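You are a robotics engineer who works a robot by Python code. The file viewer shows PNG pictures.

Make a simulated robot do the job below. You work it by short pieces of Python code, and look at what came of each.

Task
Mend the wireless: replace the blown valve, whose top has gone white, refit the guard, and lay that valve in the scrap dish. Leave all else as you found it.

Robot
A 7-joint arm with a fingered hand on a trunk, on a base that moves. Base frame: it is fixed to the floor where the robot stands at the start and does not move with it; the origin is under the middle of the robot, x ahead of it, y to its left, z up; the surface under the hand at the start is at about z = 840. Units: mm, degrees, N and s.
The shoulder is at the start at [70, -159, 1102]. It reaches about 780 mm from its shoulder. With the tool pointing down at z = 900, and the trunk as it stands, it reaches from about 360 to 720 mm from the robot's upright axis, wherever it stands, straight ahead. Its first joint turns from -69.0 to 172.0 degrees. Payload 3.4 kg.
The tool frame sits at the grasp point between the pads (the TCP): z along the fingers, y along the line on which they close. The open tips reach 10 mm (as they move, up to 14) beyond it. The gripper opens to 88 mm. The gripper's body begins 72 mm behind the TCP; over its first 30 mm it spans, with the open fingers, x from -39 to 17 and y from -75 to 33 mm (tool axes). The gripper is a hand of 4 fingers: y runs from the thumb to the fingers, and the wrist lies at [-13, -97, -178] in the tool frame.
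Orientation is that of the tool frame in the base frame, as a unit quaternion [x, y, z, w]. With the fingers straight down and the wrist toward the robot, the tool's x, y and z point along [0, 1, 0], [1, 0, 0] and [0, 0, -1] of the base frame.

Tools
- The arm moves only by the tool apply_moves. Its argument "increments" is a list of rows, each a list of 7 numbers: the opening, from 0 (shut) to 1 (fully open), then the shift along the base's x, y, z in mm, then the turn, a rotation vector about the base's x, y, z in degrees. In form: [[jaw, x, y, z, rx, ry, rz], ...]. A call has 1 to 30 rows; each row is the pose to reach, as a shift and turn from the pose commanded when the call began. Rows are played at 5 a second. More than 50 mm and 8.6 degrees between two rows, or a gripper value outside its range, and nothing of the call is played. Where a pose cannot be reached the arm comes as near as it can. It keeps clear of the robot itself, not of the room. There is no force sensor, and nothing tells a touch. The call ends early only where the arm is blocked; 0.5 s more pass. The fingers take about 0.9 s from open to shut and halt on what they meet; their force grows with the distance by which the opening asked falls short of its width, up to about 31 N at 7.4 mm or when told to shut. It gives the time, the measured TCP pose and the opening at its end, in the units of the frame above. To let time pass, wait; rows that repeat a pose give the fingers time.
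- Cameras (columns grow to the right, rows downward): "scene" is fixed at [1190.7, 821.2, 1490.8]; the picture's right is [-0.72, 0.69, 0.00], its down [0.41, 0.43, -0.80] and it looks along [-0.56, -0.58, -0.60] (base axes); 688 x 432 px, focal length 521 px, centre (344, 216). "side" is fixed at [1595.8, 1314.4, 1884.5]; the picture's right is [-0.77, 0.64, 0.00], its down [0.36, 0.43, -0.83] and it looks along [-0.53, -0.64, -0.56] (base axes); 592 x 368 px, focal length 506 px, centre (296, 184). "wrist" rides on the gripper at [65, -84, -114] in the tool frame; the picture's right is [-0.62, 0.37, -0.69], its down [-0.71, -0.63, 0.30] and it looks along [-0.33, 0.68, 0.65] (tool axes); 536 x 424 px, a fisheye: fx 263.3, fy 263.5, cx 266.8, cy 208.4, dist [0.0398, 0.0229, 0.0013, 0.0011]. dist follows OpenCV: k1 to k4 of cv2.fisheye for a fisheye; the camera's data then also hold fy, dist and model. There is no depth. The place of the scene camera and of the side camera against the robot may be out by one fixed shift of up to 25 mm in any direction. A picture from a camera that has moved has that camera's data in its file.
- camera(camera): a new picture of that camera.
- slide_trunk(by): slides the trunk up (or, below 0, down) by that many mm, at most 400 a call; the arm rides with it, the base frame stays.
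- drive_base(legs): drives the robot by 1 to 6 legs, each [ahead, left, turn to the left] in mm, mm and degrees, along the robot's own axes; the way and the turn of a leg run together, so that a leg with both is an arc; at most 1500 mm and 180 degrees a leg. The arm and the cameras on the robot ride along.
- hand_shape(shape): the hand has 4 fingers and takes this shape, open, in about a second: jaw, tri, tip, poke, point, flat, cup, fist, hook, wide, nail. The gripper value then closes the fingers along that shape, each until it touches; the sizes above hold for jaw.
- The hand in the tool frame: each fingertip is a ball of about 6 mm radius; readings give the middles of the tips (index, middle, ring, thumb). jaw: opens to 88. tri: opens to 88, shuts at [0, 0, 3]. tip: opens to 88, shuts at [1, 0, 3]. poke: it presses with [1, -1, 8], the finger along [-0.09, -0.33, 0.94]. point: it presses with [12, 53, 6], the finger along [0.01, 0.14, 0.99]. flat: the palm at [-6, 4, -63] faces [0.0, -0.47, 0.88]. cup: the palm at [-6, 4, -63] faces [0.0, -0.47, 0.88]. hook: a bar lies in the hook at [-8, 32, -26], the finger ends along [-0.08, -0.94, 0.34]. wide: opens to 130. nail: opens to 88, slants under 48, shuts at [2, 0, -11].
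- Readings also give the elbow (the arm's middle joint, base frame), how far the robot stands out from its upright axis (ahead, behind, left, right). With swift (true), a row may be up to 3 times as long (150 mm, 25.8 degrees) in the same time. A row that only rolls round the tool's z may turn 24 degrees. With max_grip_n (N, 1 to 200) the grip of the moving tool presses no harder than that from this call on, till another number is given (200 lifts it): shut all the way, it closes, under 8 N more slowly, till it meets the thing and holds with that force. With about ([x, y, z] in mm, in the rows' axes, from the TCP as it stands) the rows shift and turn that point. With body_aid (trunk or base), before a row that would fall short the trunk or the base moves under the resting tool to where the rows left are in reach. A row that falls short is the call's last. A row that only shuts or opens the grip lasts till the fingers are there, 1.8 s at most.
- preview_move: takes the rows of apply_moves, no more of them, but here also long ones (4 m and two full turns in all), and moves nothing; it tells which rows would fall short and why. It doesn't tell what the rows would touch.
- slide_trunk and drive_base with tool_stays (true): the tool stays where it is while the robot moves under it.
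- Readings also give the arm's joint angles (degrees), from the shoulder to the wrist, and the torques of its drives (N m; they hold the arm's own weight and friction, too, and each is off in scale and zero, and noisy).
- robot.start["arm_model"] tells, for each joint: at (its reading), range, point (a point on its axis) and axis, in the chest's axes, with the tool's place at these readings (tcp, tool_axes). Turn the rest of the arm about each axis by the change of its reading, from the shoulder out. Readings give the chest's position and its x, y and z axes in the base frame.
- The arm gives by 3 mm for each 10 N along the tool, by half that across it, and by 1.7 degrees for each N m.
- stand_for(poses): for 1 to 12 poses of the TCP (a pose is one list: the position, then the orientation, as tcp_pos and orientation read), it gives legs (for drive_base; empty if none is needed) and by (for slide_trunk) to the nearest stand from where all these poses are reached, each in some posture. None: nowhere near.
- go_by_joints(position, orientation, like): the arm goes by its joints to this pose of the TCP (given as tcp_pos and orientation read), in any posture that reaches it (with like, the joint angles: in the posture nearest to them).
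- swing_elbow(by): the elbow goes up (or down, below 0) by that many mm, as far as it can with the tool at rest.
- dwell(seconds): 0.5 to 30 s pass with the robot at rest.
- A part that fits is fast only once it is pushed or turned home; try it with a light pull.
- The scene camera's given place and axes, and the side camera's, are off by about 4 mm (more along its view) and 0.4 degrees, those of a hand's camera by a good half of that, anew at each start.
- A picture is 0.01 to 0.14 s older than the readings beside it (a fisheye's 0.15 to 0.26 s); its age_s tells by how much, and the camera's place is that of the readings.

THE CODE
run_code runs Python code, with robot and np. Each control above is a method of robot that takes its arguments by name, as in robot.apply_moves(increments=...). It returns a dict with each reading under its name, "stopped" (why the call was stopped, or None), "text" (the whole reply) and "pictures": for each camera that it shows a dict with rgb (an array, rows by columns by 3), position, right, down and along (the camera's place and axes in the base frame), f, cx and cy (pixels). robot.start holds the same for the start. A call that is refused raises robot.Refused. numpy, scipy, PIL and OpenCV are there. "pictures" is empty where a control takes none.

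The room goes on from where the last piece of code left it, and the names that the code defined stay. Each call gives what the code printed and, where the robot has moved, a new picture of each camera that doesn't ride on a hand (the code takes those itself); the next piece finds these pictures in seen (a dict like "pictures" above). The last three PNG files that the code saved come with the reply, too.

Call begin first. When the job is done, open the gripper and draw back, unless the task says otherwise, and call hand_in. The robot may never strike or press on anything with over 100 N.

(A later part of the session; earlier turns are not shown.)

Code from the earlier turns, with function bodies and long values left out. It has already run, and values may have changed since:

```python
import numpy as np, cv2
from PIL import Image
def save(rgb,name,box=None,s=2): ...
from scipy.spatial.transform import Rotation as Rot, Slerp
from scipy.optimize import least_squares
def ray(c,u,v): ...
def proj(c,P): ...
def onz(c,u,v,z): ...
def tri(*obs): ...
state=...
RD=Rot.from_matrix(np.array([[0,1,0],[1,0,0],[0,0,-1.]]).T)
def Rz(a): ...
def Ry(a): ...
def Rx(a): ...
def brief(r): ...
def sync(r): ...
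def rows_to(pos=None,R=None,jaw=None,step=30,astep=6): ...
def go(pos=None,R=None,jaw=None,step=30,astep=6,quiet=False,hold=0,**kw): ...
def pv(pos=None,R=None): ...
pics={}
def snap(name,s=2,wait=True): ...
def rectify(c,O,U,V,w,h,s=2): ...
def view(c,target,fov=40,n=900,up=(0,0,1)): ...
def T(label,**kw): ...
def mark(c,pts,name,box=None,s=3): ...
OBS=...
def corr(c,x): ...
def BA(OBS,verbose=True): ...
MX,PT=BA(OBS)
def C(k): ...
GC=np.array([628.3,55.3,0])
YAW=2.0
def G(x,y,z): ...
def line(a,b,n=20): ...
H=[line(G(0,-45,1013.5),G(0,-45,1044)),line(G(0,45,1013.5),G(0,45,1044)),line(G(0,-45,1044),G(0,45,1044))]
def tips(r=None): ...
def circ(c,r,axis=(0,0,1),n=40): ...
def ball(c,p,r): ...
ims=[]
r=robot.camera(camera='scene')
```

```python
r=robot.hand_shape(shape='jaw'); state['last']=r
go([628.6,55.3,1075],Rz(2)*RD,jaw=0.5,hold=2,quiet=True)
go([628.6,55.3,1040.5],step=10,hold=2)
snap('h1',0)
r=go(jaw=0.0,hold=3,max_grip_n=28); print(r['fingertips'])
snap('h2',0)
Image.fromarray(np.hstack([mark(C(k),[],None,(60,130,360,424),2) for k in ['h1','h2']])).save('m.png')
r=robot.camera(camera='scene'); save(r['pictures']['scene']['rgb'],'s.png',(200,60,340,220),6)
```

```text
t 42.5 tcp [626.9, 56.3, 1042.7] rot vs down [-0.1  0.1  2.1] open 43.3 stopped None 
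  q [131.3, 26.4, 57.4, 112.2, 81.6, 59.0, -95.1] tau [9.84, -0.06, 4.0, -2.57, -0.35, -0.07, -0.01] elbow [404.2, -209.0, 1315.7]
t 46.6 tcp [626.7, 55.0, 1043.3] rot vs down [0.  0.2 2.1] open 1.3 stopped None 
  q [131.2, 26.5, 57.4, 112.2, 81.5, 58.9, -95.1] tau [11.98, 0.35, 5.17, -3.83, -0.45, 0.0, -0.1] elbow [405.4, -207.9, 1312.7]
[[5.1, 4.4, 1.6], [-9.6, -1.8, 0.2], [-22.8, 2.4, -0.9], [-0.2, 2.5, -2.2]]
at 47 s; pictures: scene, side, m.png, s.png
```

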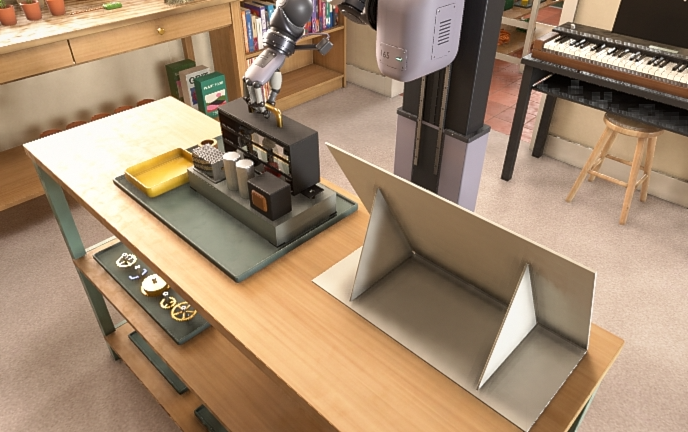

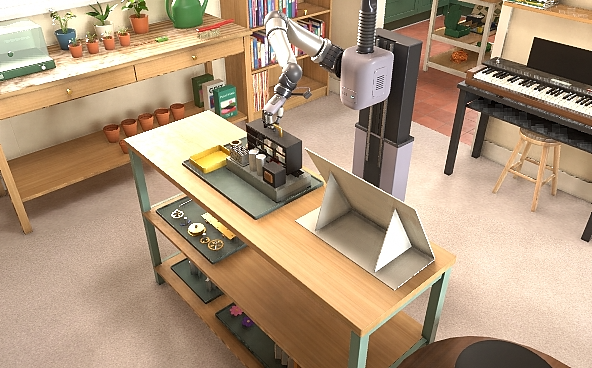

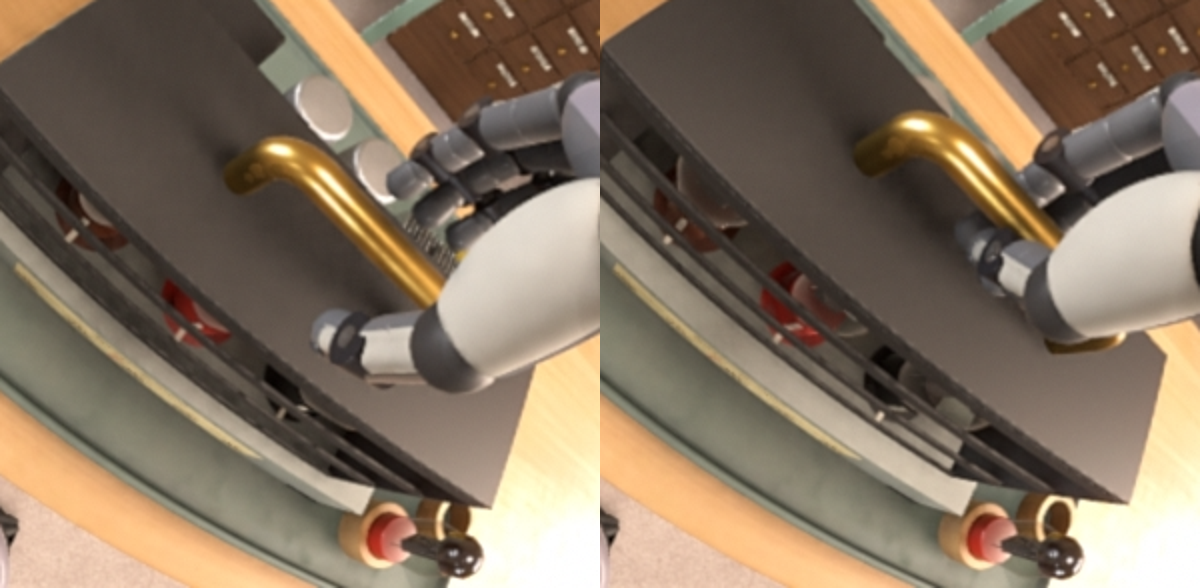

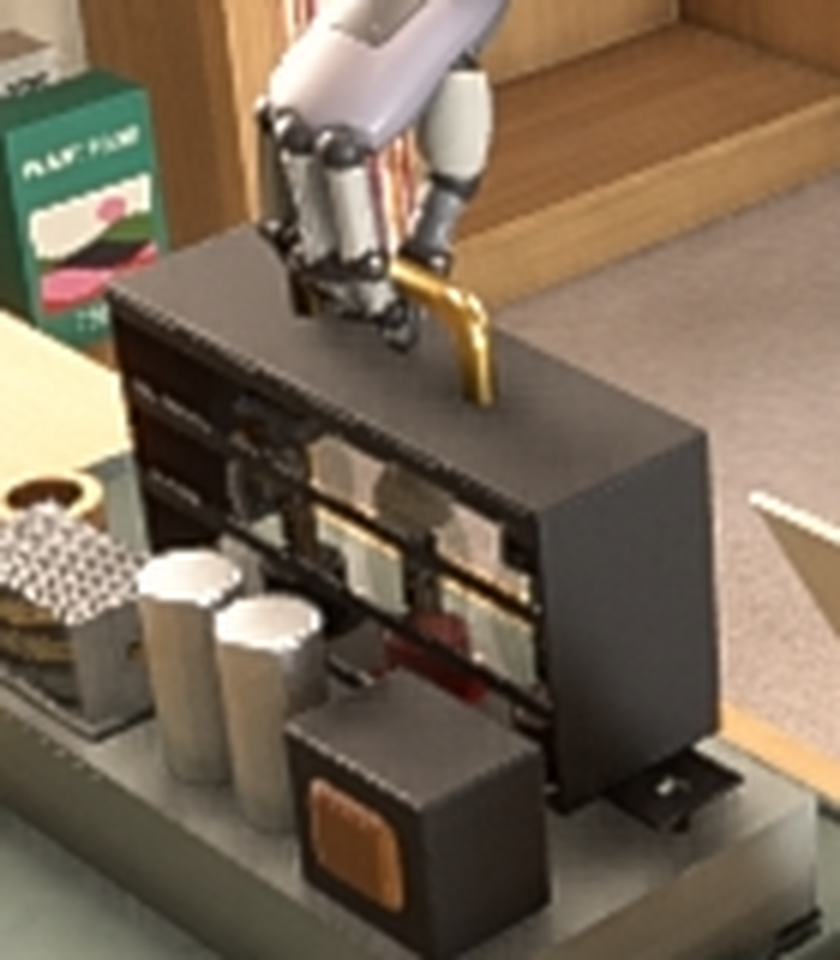

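```python
from scipy.ndimage import map_coordinates, gaussian_filter
hx,hy=35,114.7
def gedges():
    E=[line([-hx,-hy,0],[-hx,hy,0],60),line([hx,-hy,0],[hx,hy,0],60),line([-hx,hy,0],[hx,hy,0]),line([-hx,-hy,0],[hx,-hy,0]),
       line([-hx,-hy,0],[-hx,-hy,-114]),line([-hx,hy,0],[-hx,hy,-114]),line([-hx,-hy,-114],[-hx,hy,-114],60),
       line([0,-45,0],[0,-45,29.5]),line([0,45,0],[0,45,29.5]),line([0,-45,29.5],[0,45,29.5])]
    return E
def gpose(x,P): return x[:3]+Rot.from_rotvec(x[3:6],degrees=True).apply(P)
g0=np.array([628.3,55.3,1013.5,0,0,2.0])
mark(C('h1'),[gpose(g0,e) for e in gedges()],'m1.png',(0,80,380,424),3)
g1=g0+[0,0,15,0,0,0]
mark(C('h2'),[gpose(g1,e) for e in gedges()],'m2.png',(0,80,380,424),3)
```

```text
at 47 s; pictures: m1.png, m2.png
```

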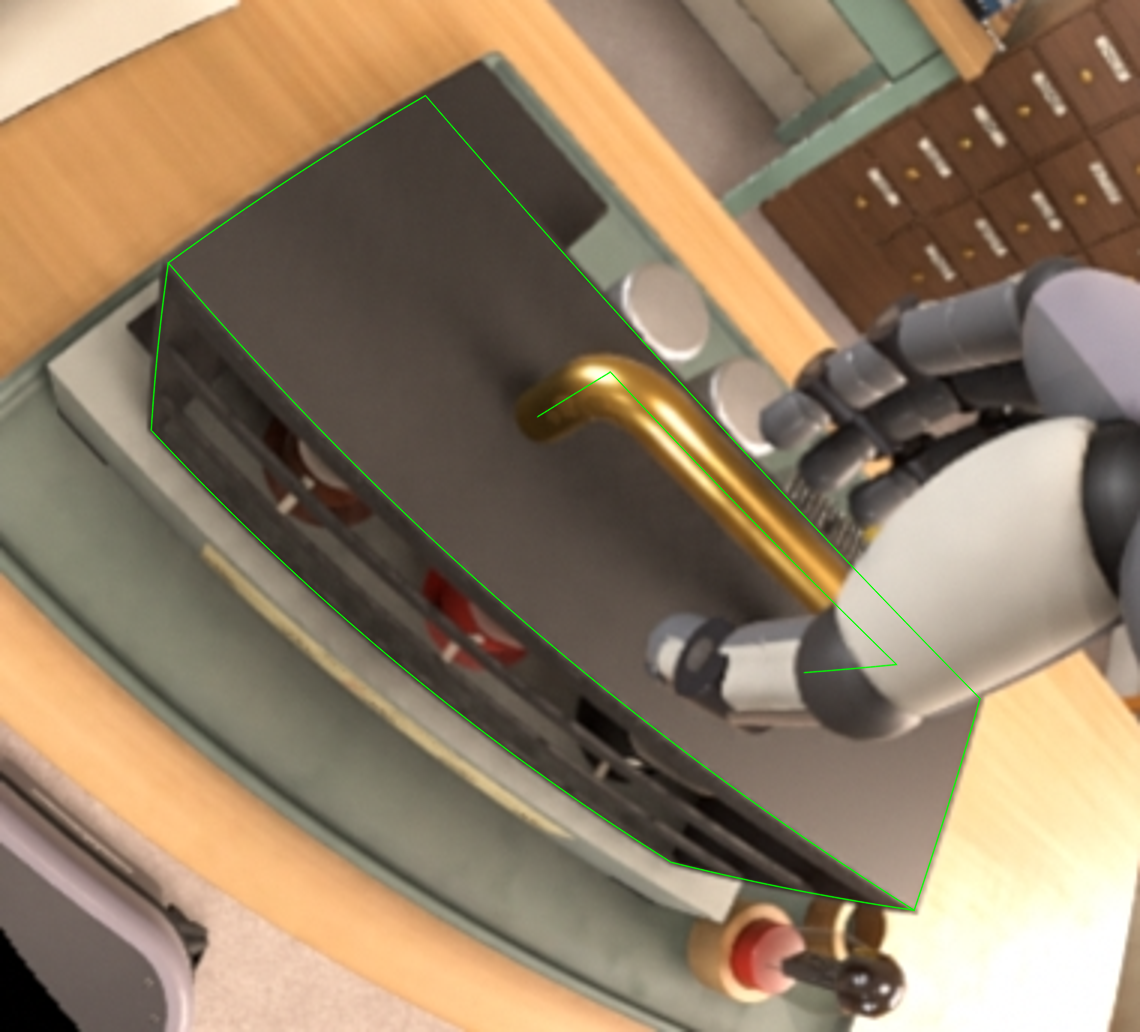

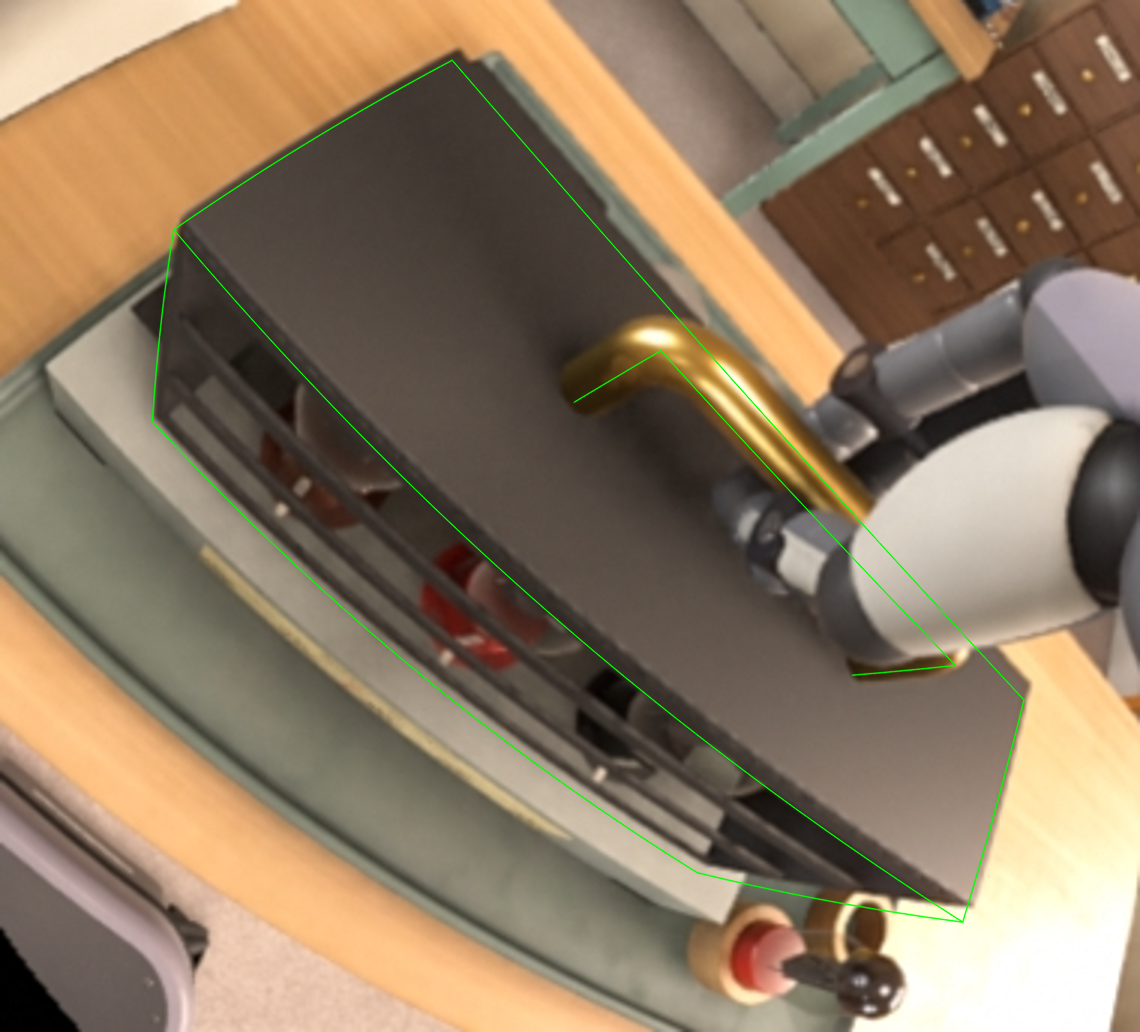

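```python
GP=dict(FL=[-hx,hy,0],BL=[hx,hy,0],BR=[hx,-hy,0],FR=[-hx,-hy,0],FLb=[-hx,hy,-114],FRb=[-hx,-hy,-114],BLb=[hx,hy,-114],BRb=[hx,-hy,-114])
def fitg(k,box,s,x0,**pts):
    c=C(k)
    def f(x): return np.concatenate([proj(c,gpose(x,GP[n]))-((np.array(v)+.5)/s-.5+np.array(box[:2])) for n,v in pts.items()])
    r=least_squares(f,x0); print('fit',r.x,'res',r.fun); return r.x
g1=fitg('h2',(0,80),3,g1,FL=(182,215),BL=(459,49),BR=(1030,685),FR=(969,905),FLb=(155,418),FRb=(706,862))
print('bottom centre',gpose(g1,[0,0,-114]),'bar',gpose(g1,[0,0,29.5]))
```

```text
fit [ 631.6   56.1 1030.    -0.1    0.3    2.6] res [ 0.3  0.4 -0.6  0.1 -0.4 -0.2  1.   0.2  0.2 -0.9 -0.6  0.2]
bottom centre [631.1  56.  916. ] bar [ 631.7   56.2 1059.5]
at 47 s; pictures: none, as the robot has not moved
```

```python
go([625.6,55,1060],step=6,quiet=True)
go([625.6,55,1110],step=8); snap('h3',0)
r=robot.camera(camera='scene'); save(r['pictures']['scene']['rgb'],'s.png',(180,40,360,240),5)
go([625.6,55,1160],step=8); snap('h4')
print(state['last']['fingertips'])
```

```text
t 51.3 tcp [625.4, 55.9, 1111.4] rot vs down [-0.1  0.2  2.1] open 0.0 stopped None 
  q [136.9, 27.6, 62.5, 107.7, 92.2, 64.4, -104.5] tau [11.67, 0.45, 4.98, -3.72, -0.49, -0.14, -0.04] elbow [387.4, -210.2, 1333.2]
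t 53.7 tcp [624.3, 55.8, 1159.9] rot vs down [0.  0.3 1.9] open 0.0 stopped None 
  q [139.8, 27.4, 66.0, 102.4, 98.4, 69.0, -110.8] tau [11.41, -0.45, 5.07, -4.34, -0.42, -0.18, -0.07] elbow [376.7, -212.0, 1344.6]
[[5.0, 3.0, 1.1], [-8.8, -2.4, 1.1], [-23.4, 0.9, 0.5], [-0.2, 0.9, -0.8]]
at 54 s; pictures: scene, side, s.png, h4.png
```

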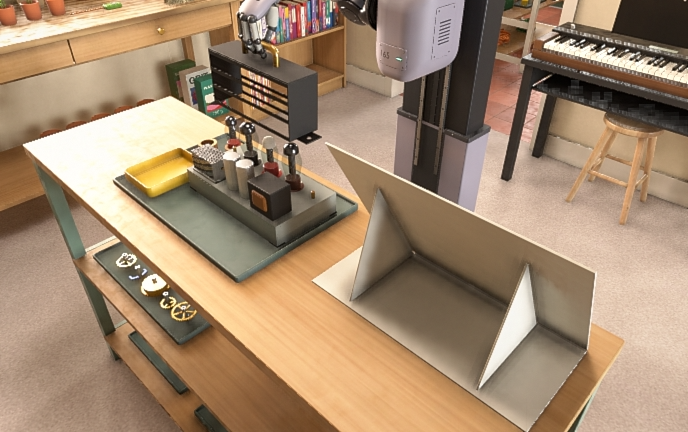

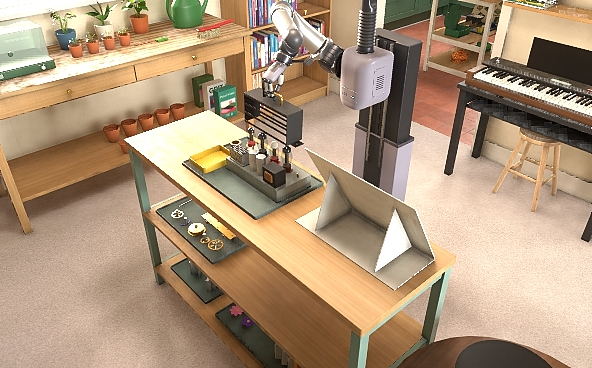

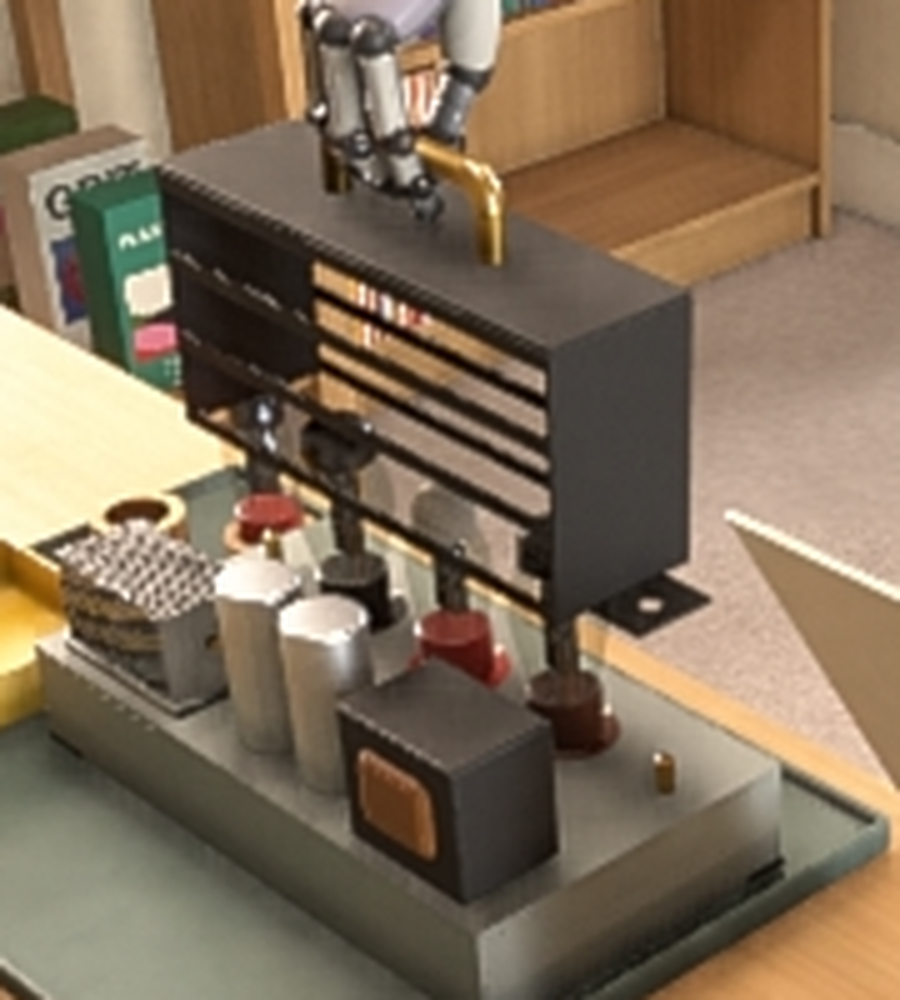

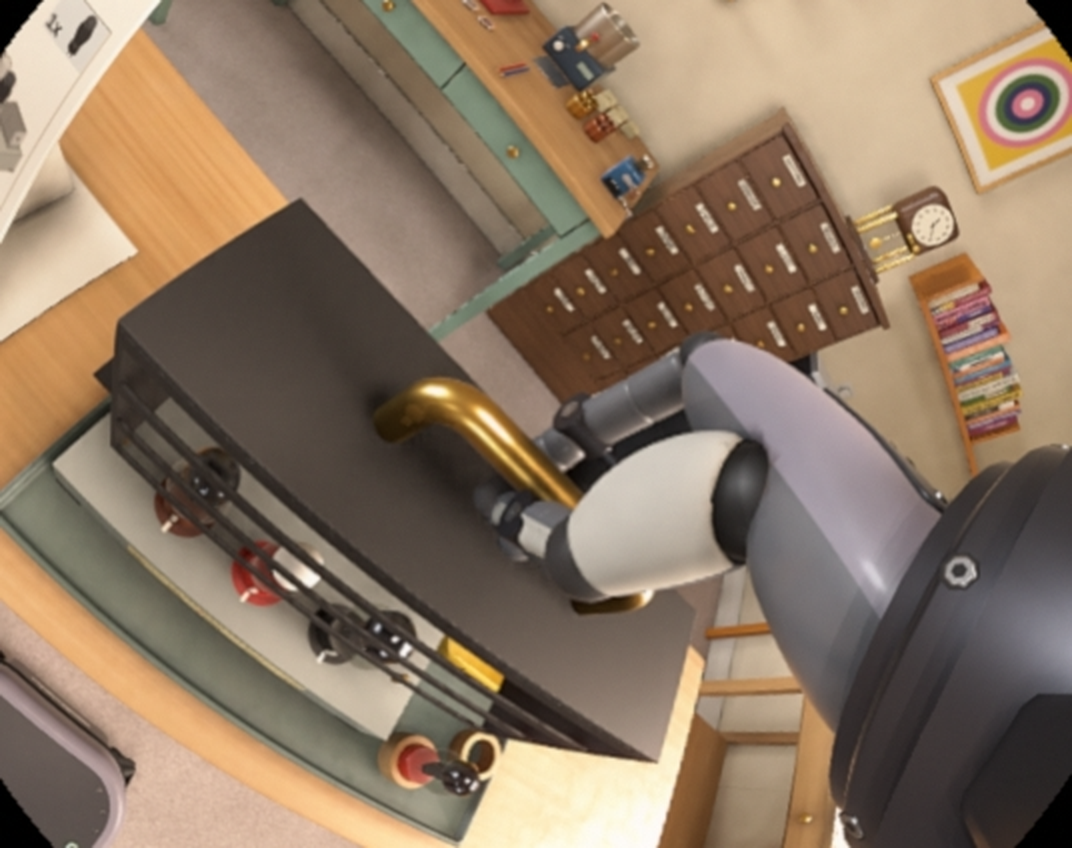

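```python
g2=fitg('h4',(0,0),2,g1+[0,0,117,0,0,0],FL=(119,321),BL=(302,198),BR=(695,610),FR=(658,762),FLb=(111,442))
print('rel',g2[:3]-pics['h4']['tcp'])
go([791,60,1160],step=12)
go([791,60,1060],step=12)
snap('h5')
gg=g2.copy();gg[:3]+=pics['h5']['tcp']-pics['h4']['tcp']
mark(C('h5'),[gpose(gg,e) for e in gedges()],'m2.png',(0,60,380,424),3)
```

```text
fit [ 628.8   54.4 1149.8   -0.9   -1.5    4. ] res [ 0.1 -0.1 -0.1 -0.7  0.3  0.9 -0.5 -0.8  0.2  0.8]
rel [  4.5  -1.4 -10.1]
t 57.7 tcp [791.5, 59.7, 1161.3] rot vs down [0.  0.2 2.1] open 0.0 stopped None 
  q [119.8, 5.9, 67.8, 46.3, 102.2, 67.8, -142.6] tau [15.97, 0.82, 3.29, -3.25, -0.36, -0.6, 0.0] elbow [451.7, -108.0, 1285.6]
t 60.3 tcp [788.1, 60.2, 1061.8] rot vs down [-0.2  0.2  1.9] open 0.0 stopped None 
  q [114.7, 10.8, 62.1, 61.3, 94.6, 56.9, -130.0] tau [15.65, 0.05, 4.77, -3.67, -0.28, -0.42, -0.06] elbow [461.3, -133.2, 1259.7]
at 61 s; pictures: scene, side, h5.png, m2.png
```

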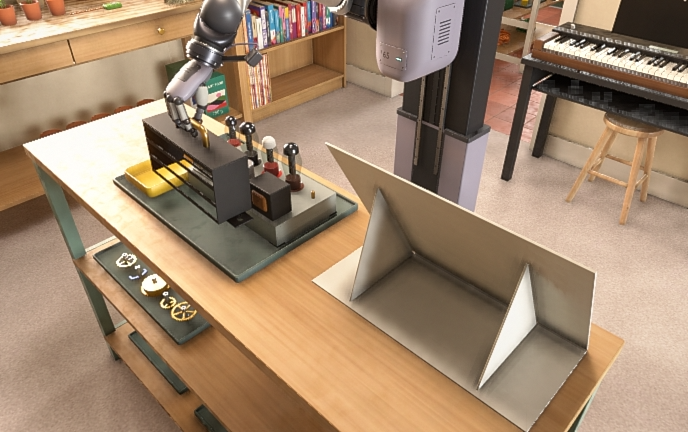

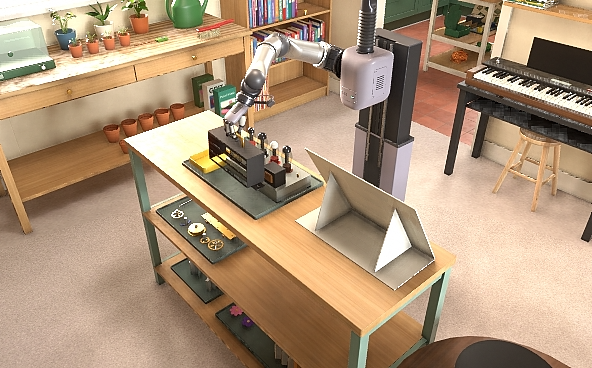

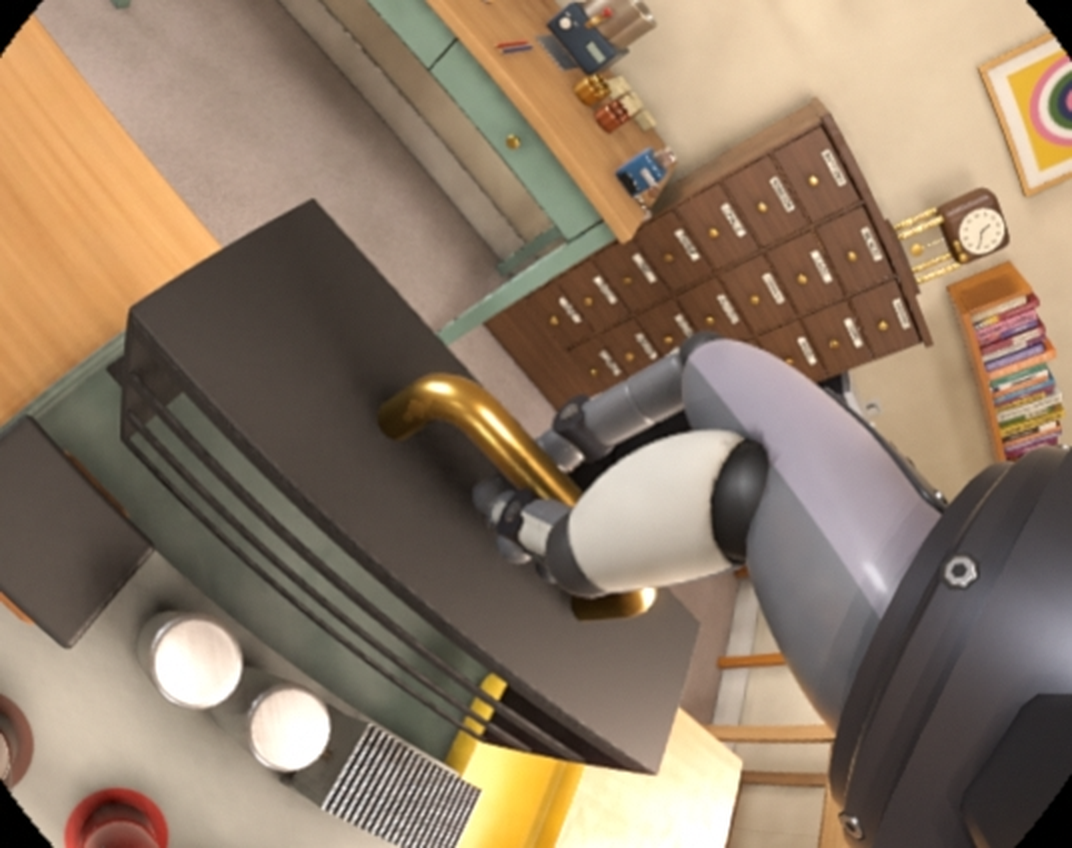

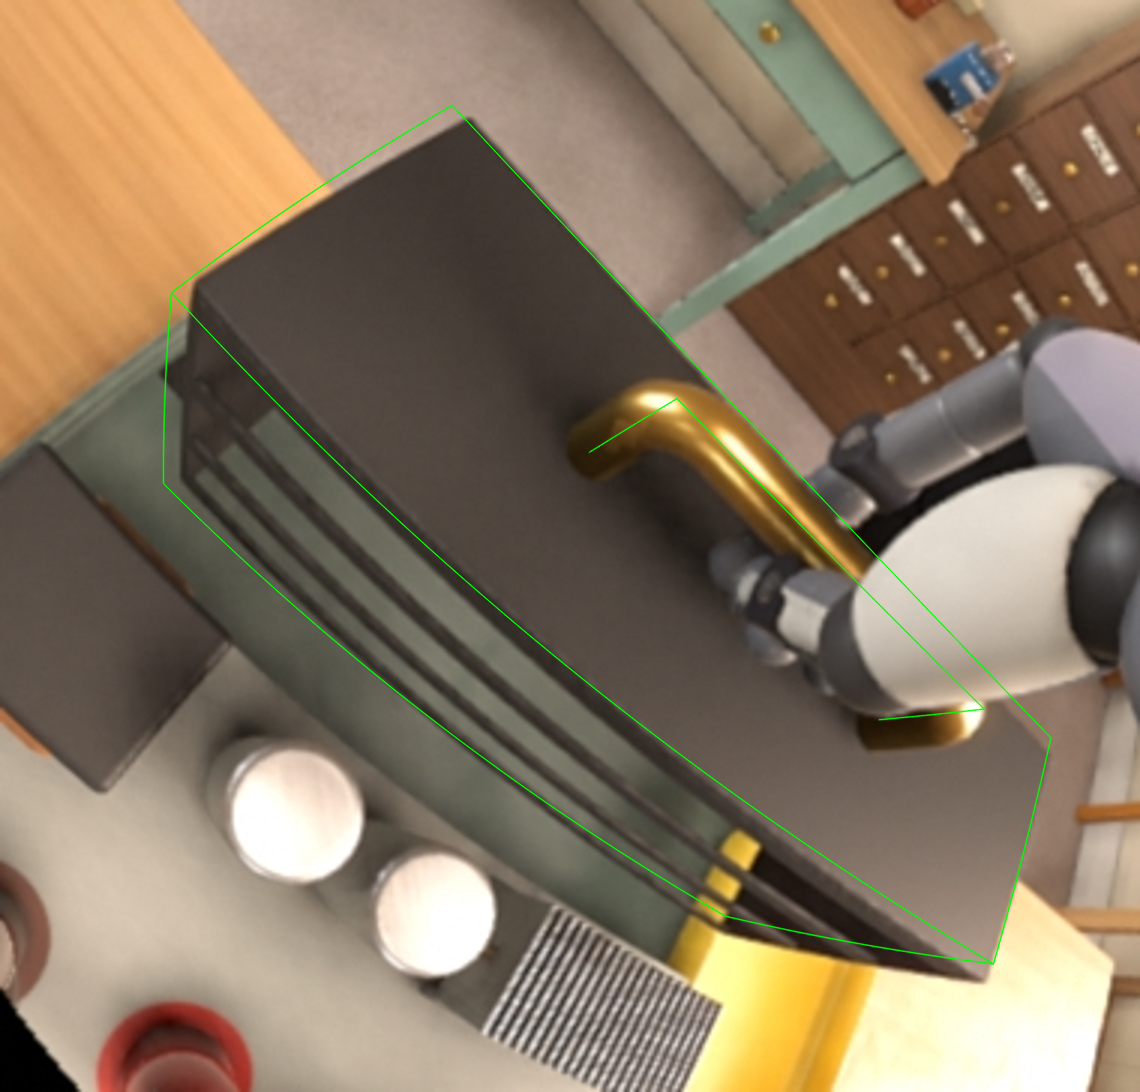

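```python
g3=fitg('h5',(0,60),3,gg,FL=(196,283),BL=(471,117),BR=(1049,759),FR=(986,982),FLb=(182,478))
print('rel',g3[:3]-pics['h5']['tcp'])
for k in GP: print(k,gpose(g3,GP[k]))
print(gpose(g3,[0,143,-114]),gpose(g3,[0,-143,-114]))
for uv in [(492,674),(507,682)]: print(onz(C('h5'),uv[0]/2,uv[1]/2,872))
for uv in [(370,765),(366,778),(470,826),(538,665)]: print(onz(C('c3'),uv[0]/2,uv[1]/2,872))
```

```text
fit [ 792.9   57.5 1049.3   -1.9   -1.5    1.1] res [ 0.  -0.   0.1  0.2  0.4 -0.3 -0.3  0.1 -0.2 -0.1]
rel [  4.8  -2.7 -12.5]
FL [ 755.8  171.4 1044.5]
BL [ 825.7  172.8 1046.2]
BR [ 830.1  -56.4 1054.1]
FR [ 760.1  -57.8 1052.3]
FLb [758.7 167.6 930.6]
FRb [763.1 -61.7 938.4]
BLb [828.7 169.  932.3]
BRb [833.1 -60.3 940.2]
[793.2 196.5 930.5] [798.6 -89.2 940.2]
[824.3 -97.4 872. ]
[ 826.8 -112.7  872. ]
[ 696.5 -116.3  872. ]
[ 687.1 -118.5  872. ]
[ 690.8 -222.4  872. ]
[ 842.5 -220.1  872. ]
at 61 s; pictures: none, as the robot has not moved
```

```python
go([789,65,1000],Rz(2.5)*RD,step=10)
ims=[]
for z in [988,982,978,974]:
    go([789,65,z],step=4); snap('p%d'%z,0)
    ims.append(mark(C('p%d'%z),[],None,(30,80,380,424),2))
Image.fromarray(np.vstack([np.hstack(ims[:2]),np.hstack(ims[2:])])).save('m.png')
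r=robot.camera(camera='scene'); save(r['pictures']['scene']['rgb'],'s.png',(120,100,320,290),5)
```

```text
t 63.3 tcp [786.8, 66.7, 999.7] rot vs down [0.  0.3 2.4] open 0.0 stopped None 
  q [110.2, 10.3, 58.8, 64.0, 89.9, 51.1, -124.2] tau [16.46, 0.4, 4.75, -3.49, -0.35, -0.36, -0.04] elbow [467.8, -130.1, 1235.3]
t 64.5 tcp [788.0, 65.4, 989.0] rot vs down [0.  0.3 2.6] open 0.0 stopped None 
  q [109.2, 10.2, 58.2, 64.2, 88.9, 50.0, -123.3] tau [16.21, 0.21, 4.6, -3.28, -0.35, -0.38, -0.02] elbow [471.2, -133.1, 1231.4]
t 66.0 tcp [787.1, 65.5, 983.7] rot vs down [0.  0.3 2.6] open 0.0 stopped None 
  q [108.9, 10.3, 57.8, 64.6, 88.4, 49.5, -122.6] tau [16.28, 0.73, 4.51, -3.39, -0.35, -0.38, -0.04] elbow [468.7, -132.5, 1230.4]
t 67.1 tcp [789.1, 65.8, 979.7] rot vs down [0.  0.3 2.6] open 0.0 stopped None 
  q [108.5, 10.2, 57.6, 64.4, 88.2, 49.2, -122.4] tau [16.01, 0.09, 4.39, -3.29, -0.39, -0.45, 0.0] elbow [469.4, -133.1, 1228.8]
t 68.5 tcp [786.4, 65.7, 976.5] rot vs down [0.1 0.2 2.6] open 0.0 stopped None 
  q [108.2, 10.3, 57.3, 64.8, 87.7, 48.7, -121.7] tau [15.54, 0.47, 4.48, -2.96, -0.29, -0.28, -0.09] elbow [469.9, -133.6, 1231.4]
at 69 s; pictures: scene, side, m.png, s.png
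```

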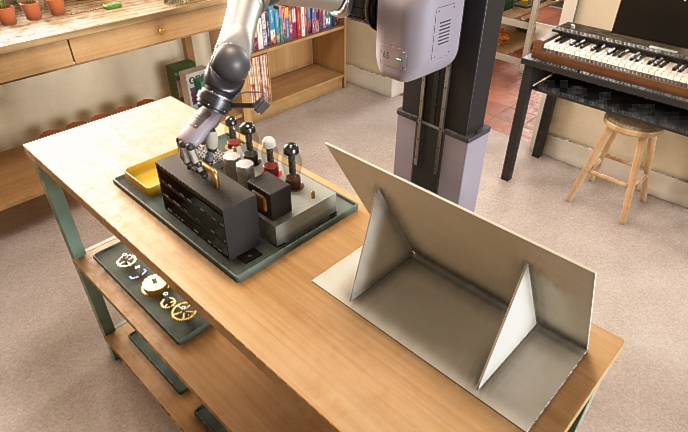

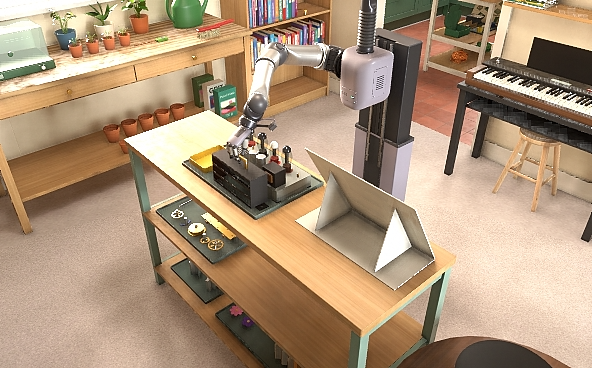

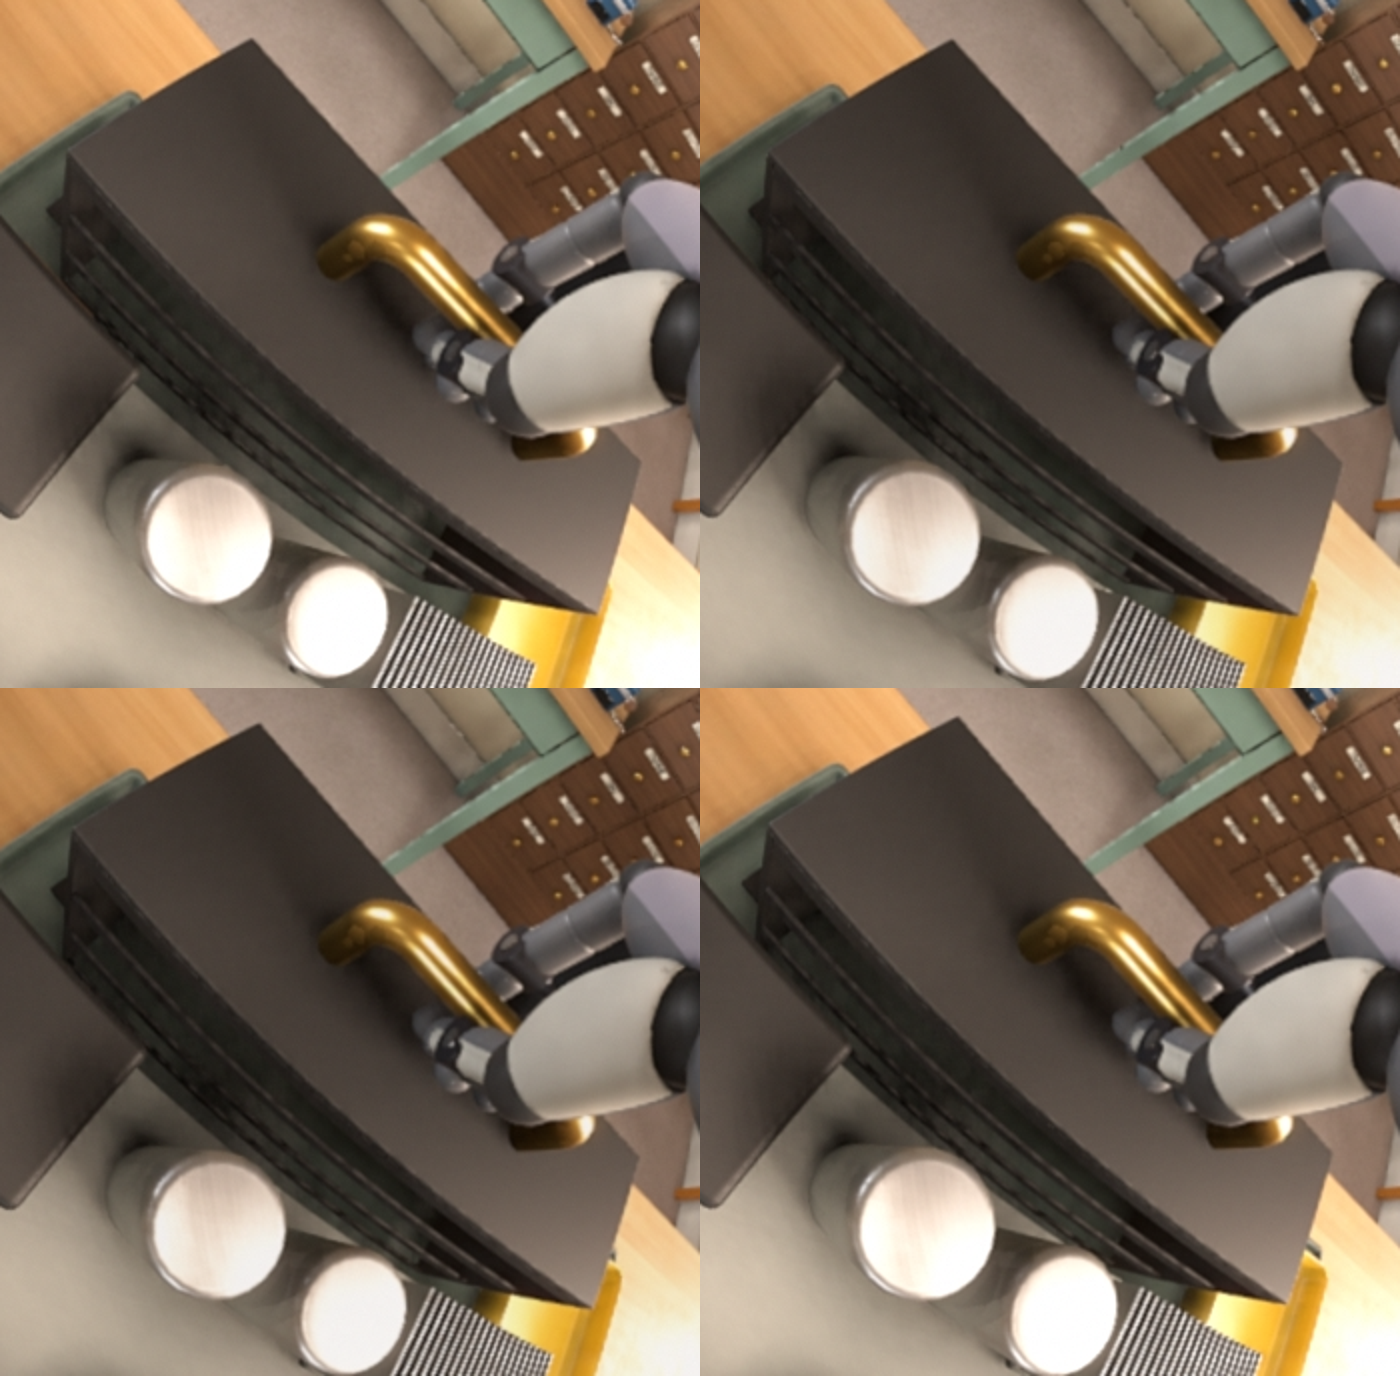

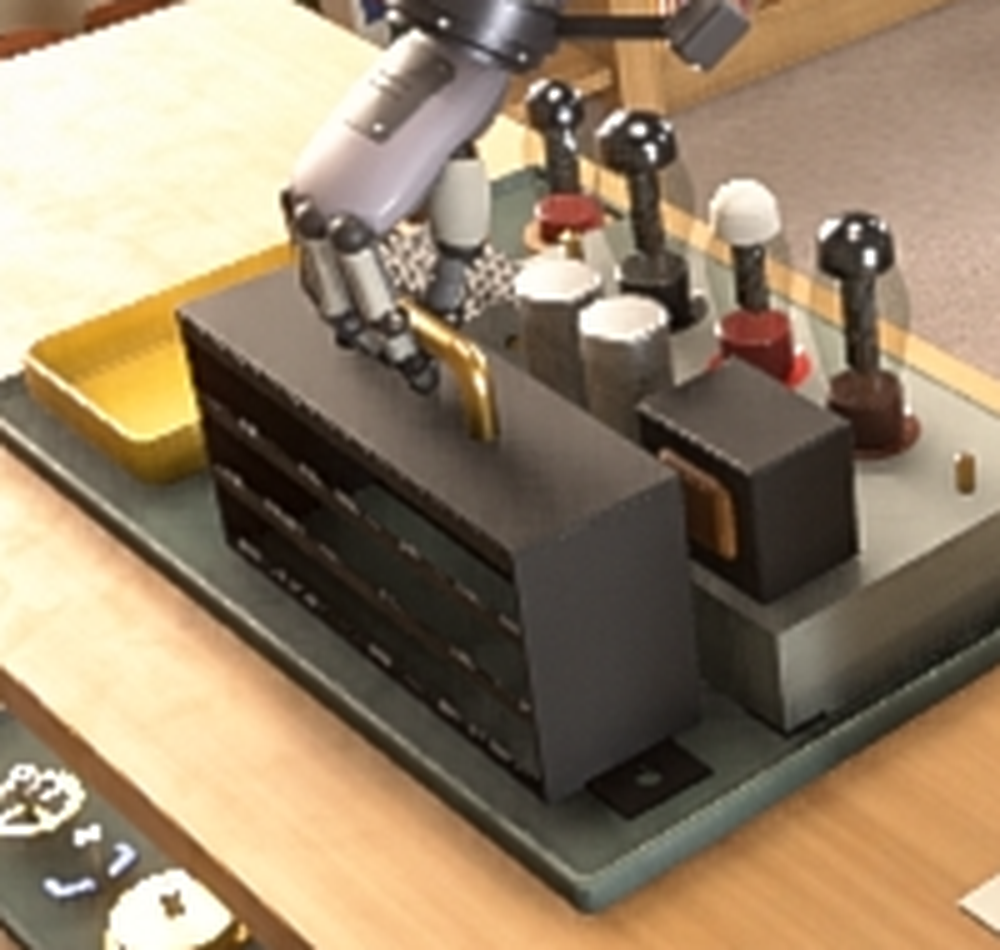

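```python
g4=fitg('p974',(30,80),2,g3-[0,0,85,0,0,0],FL=(70,136),BL=(259,29),BR=(632,469),FR=(586,616),FLb=(62,262))
go([789,65,973],quiet=True)
for j in [0.1,0.2,0.32,0.45]: go(jaw=j,quiet=True)
print(state['last']['fingertips'])
go([789,65,1060],step=12)
snap('q1')
mark(C('q1'),[gpose(g4,e) for e in gedges()],'m2.png',(0,80,380,424),3)
```

```text
fit [789.1  65.5 965.2  -0.5  -2.8   0.6] res [ 0.4  0.  -0.  -0.2  0.9 -0.4 -0.9  0.2 -0.4  0.4]
[[4.6, 24.7, 3.6], [-9.4, 26.2, 2.2], [-23.2, 25.7, -0.1], [-0.6, -26.9, 3.4]]
t 75.7 tcp [787.3, 65.9, 1061.3] rot vs down [0.  0.  2.6] open 38.1 stopped None 
  q [114.5, 10.4, 62.6, 61.2, 94.4, 56.9, -130.0] tau [14.78, -0.1, 3.92, -2.98, -0.08, -0.16, -0.1] elbow [462.3, -131.2, 1256.2]
at 76 s; pictures: scene, side, q1.png, m2.png
```

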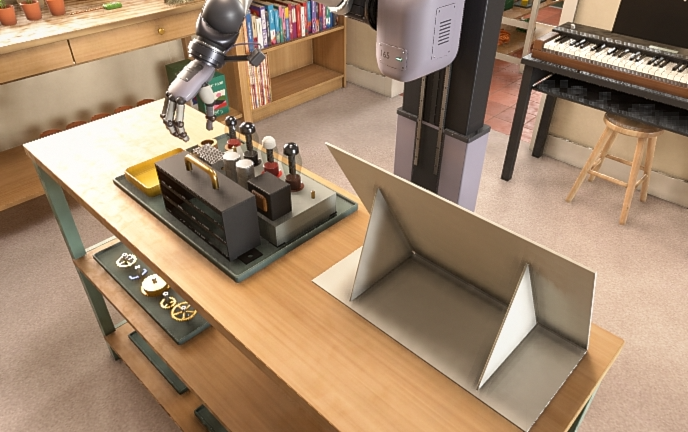

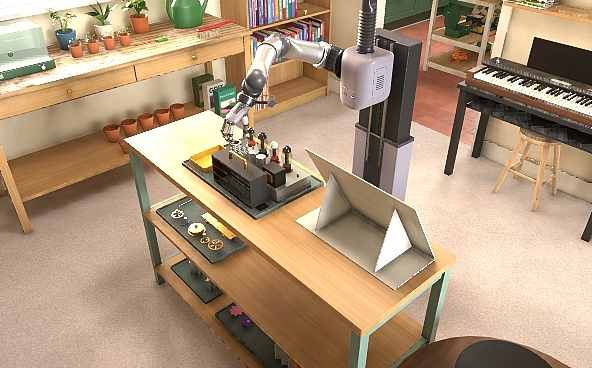

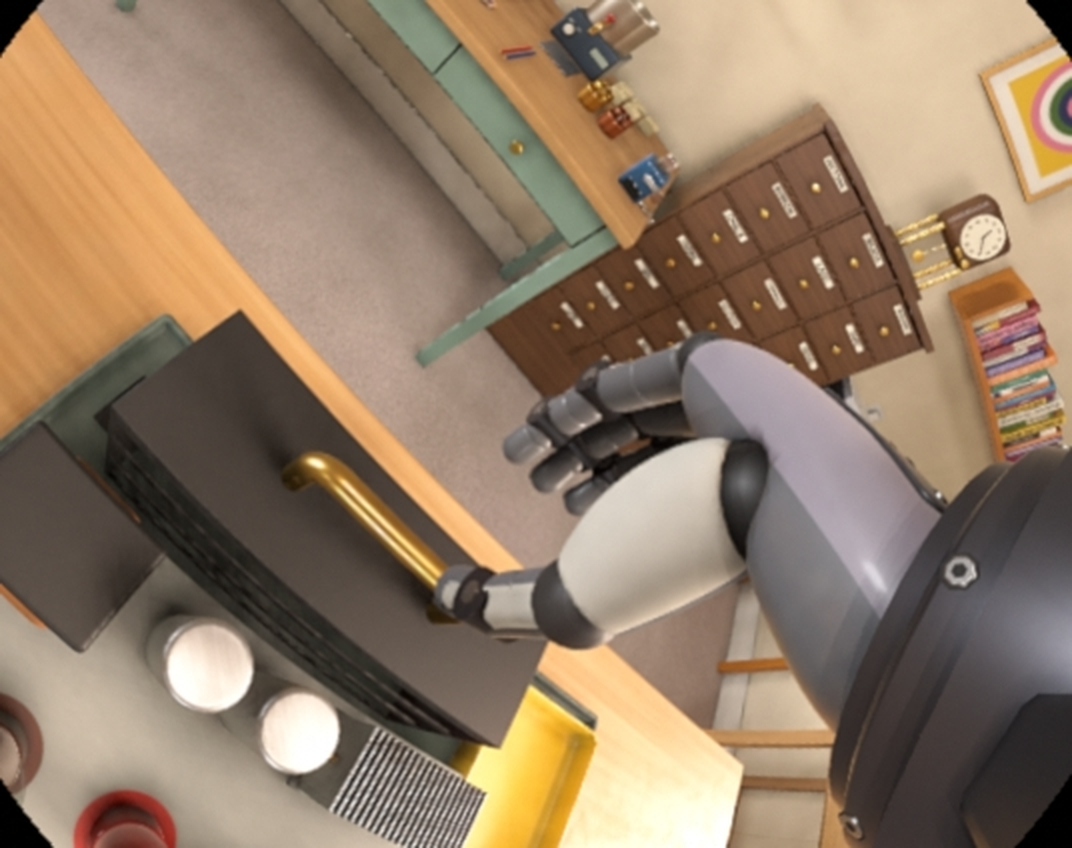

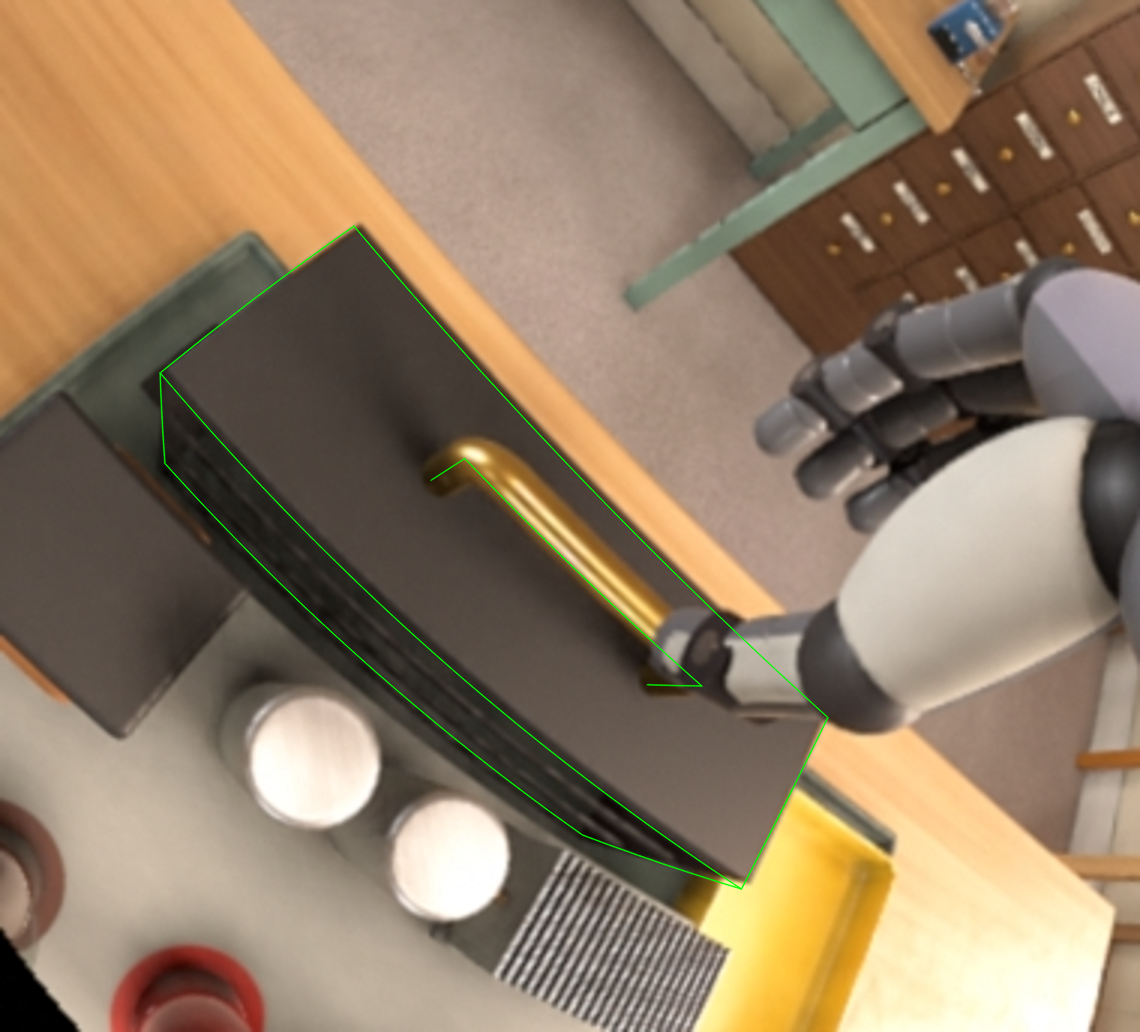

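```python
r=robot.hand_shape(shape='tri'); state['last']=r
go([640,20,1050],Rz(2)*RD,jaw=0.8,quiet=True); snap('v1')
go([520,0,1030],Rz(2)*RD,quiet=True)
go([530,10,940],Rz(2)*RD,quiet=True); snap('v2')
save(view(C('v2'),[628,55,940],55)['rgb'],'v.png',s=1)
```

```text
at 84 s; pictures: scene, side, v1.png, v2.png, v.png
```

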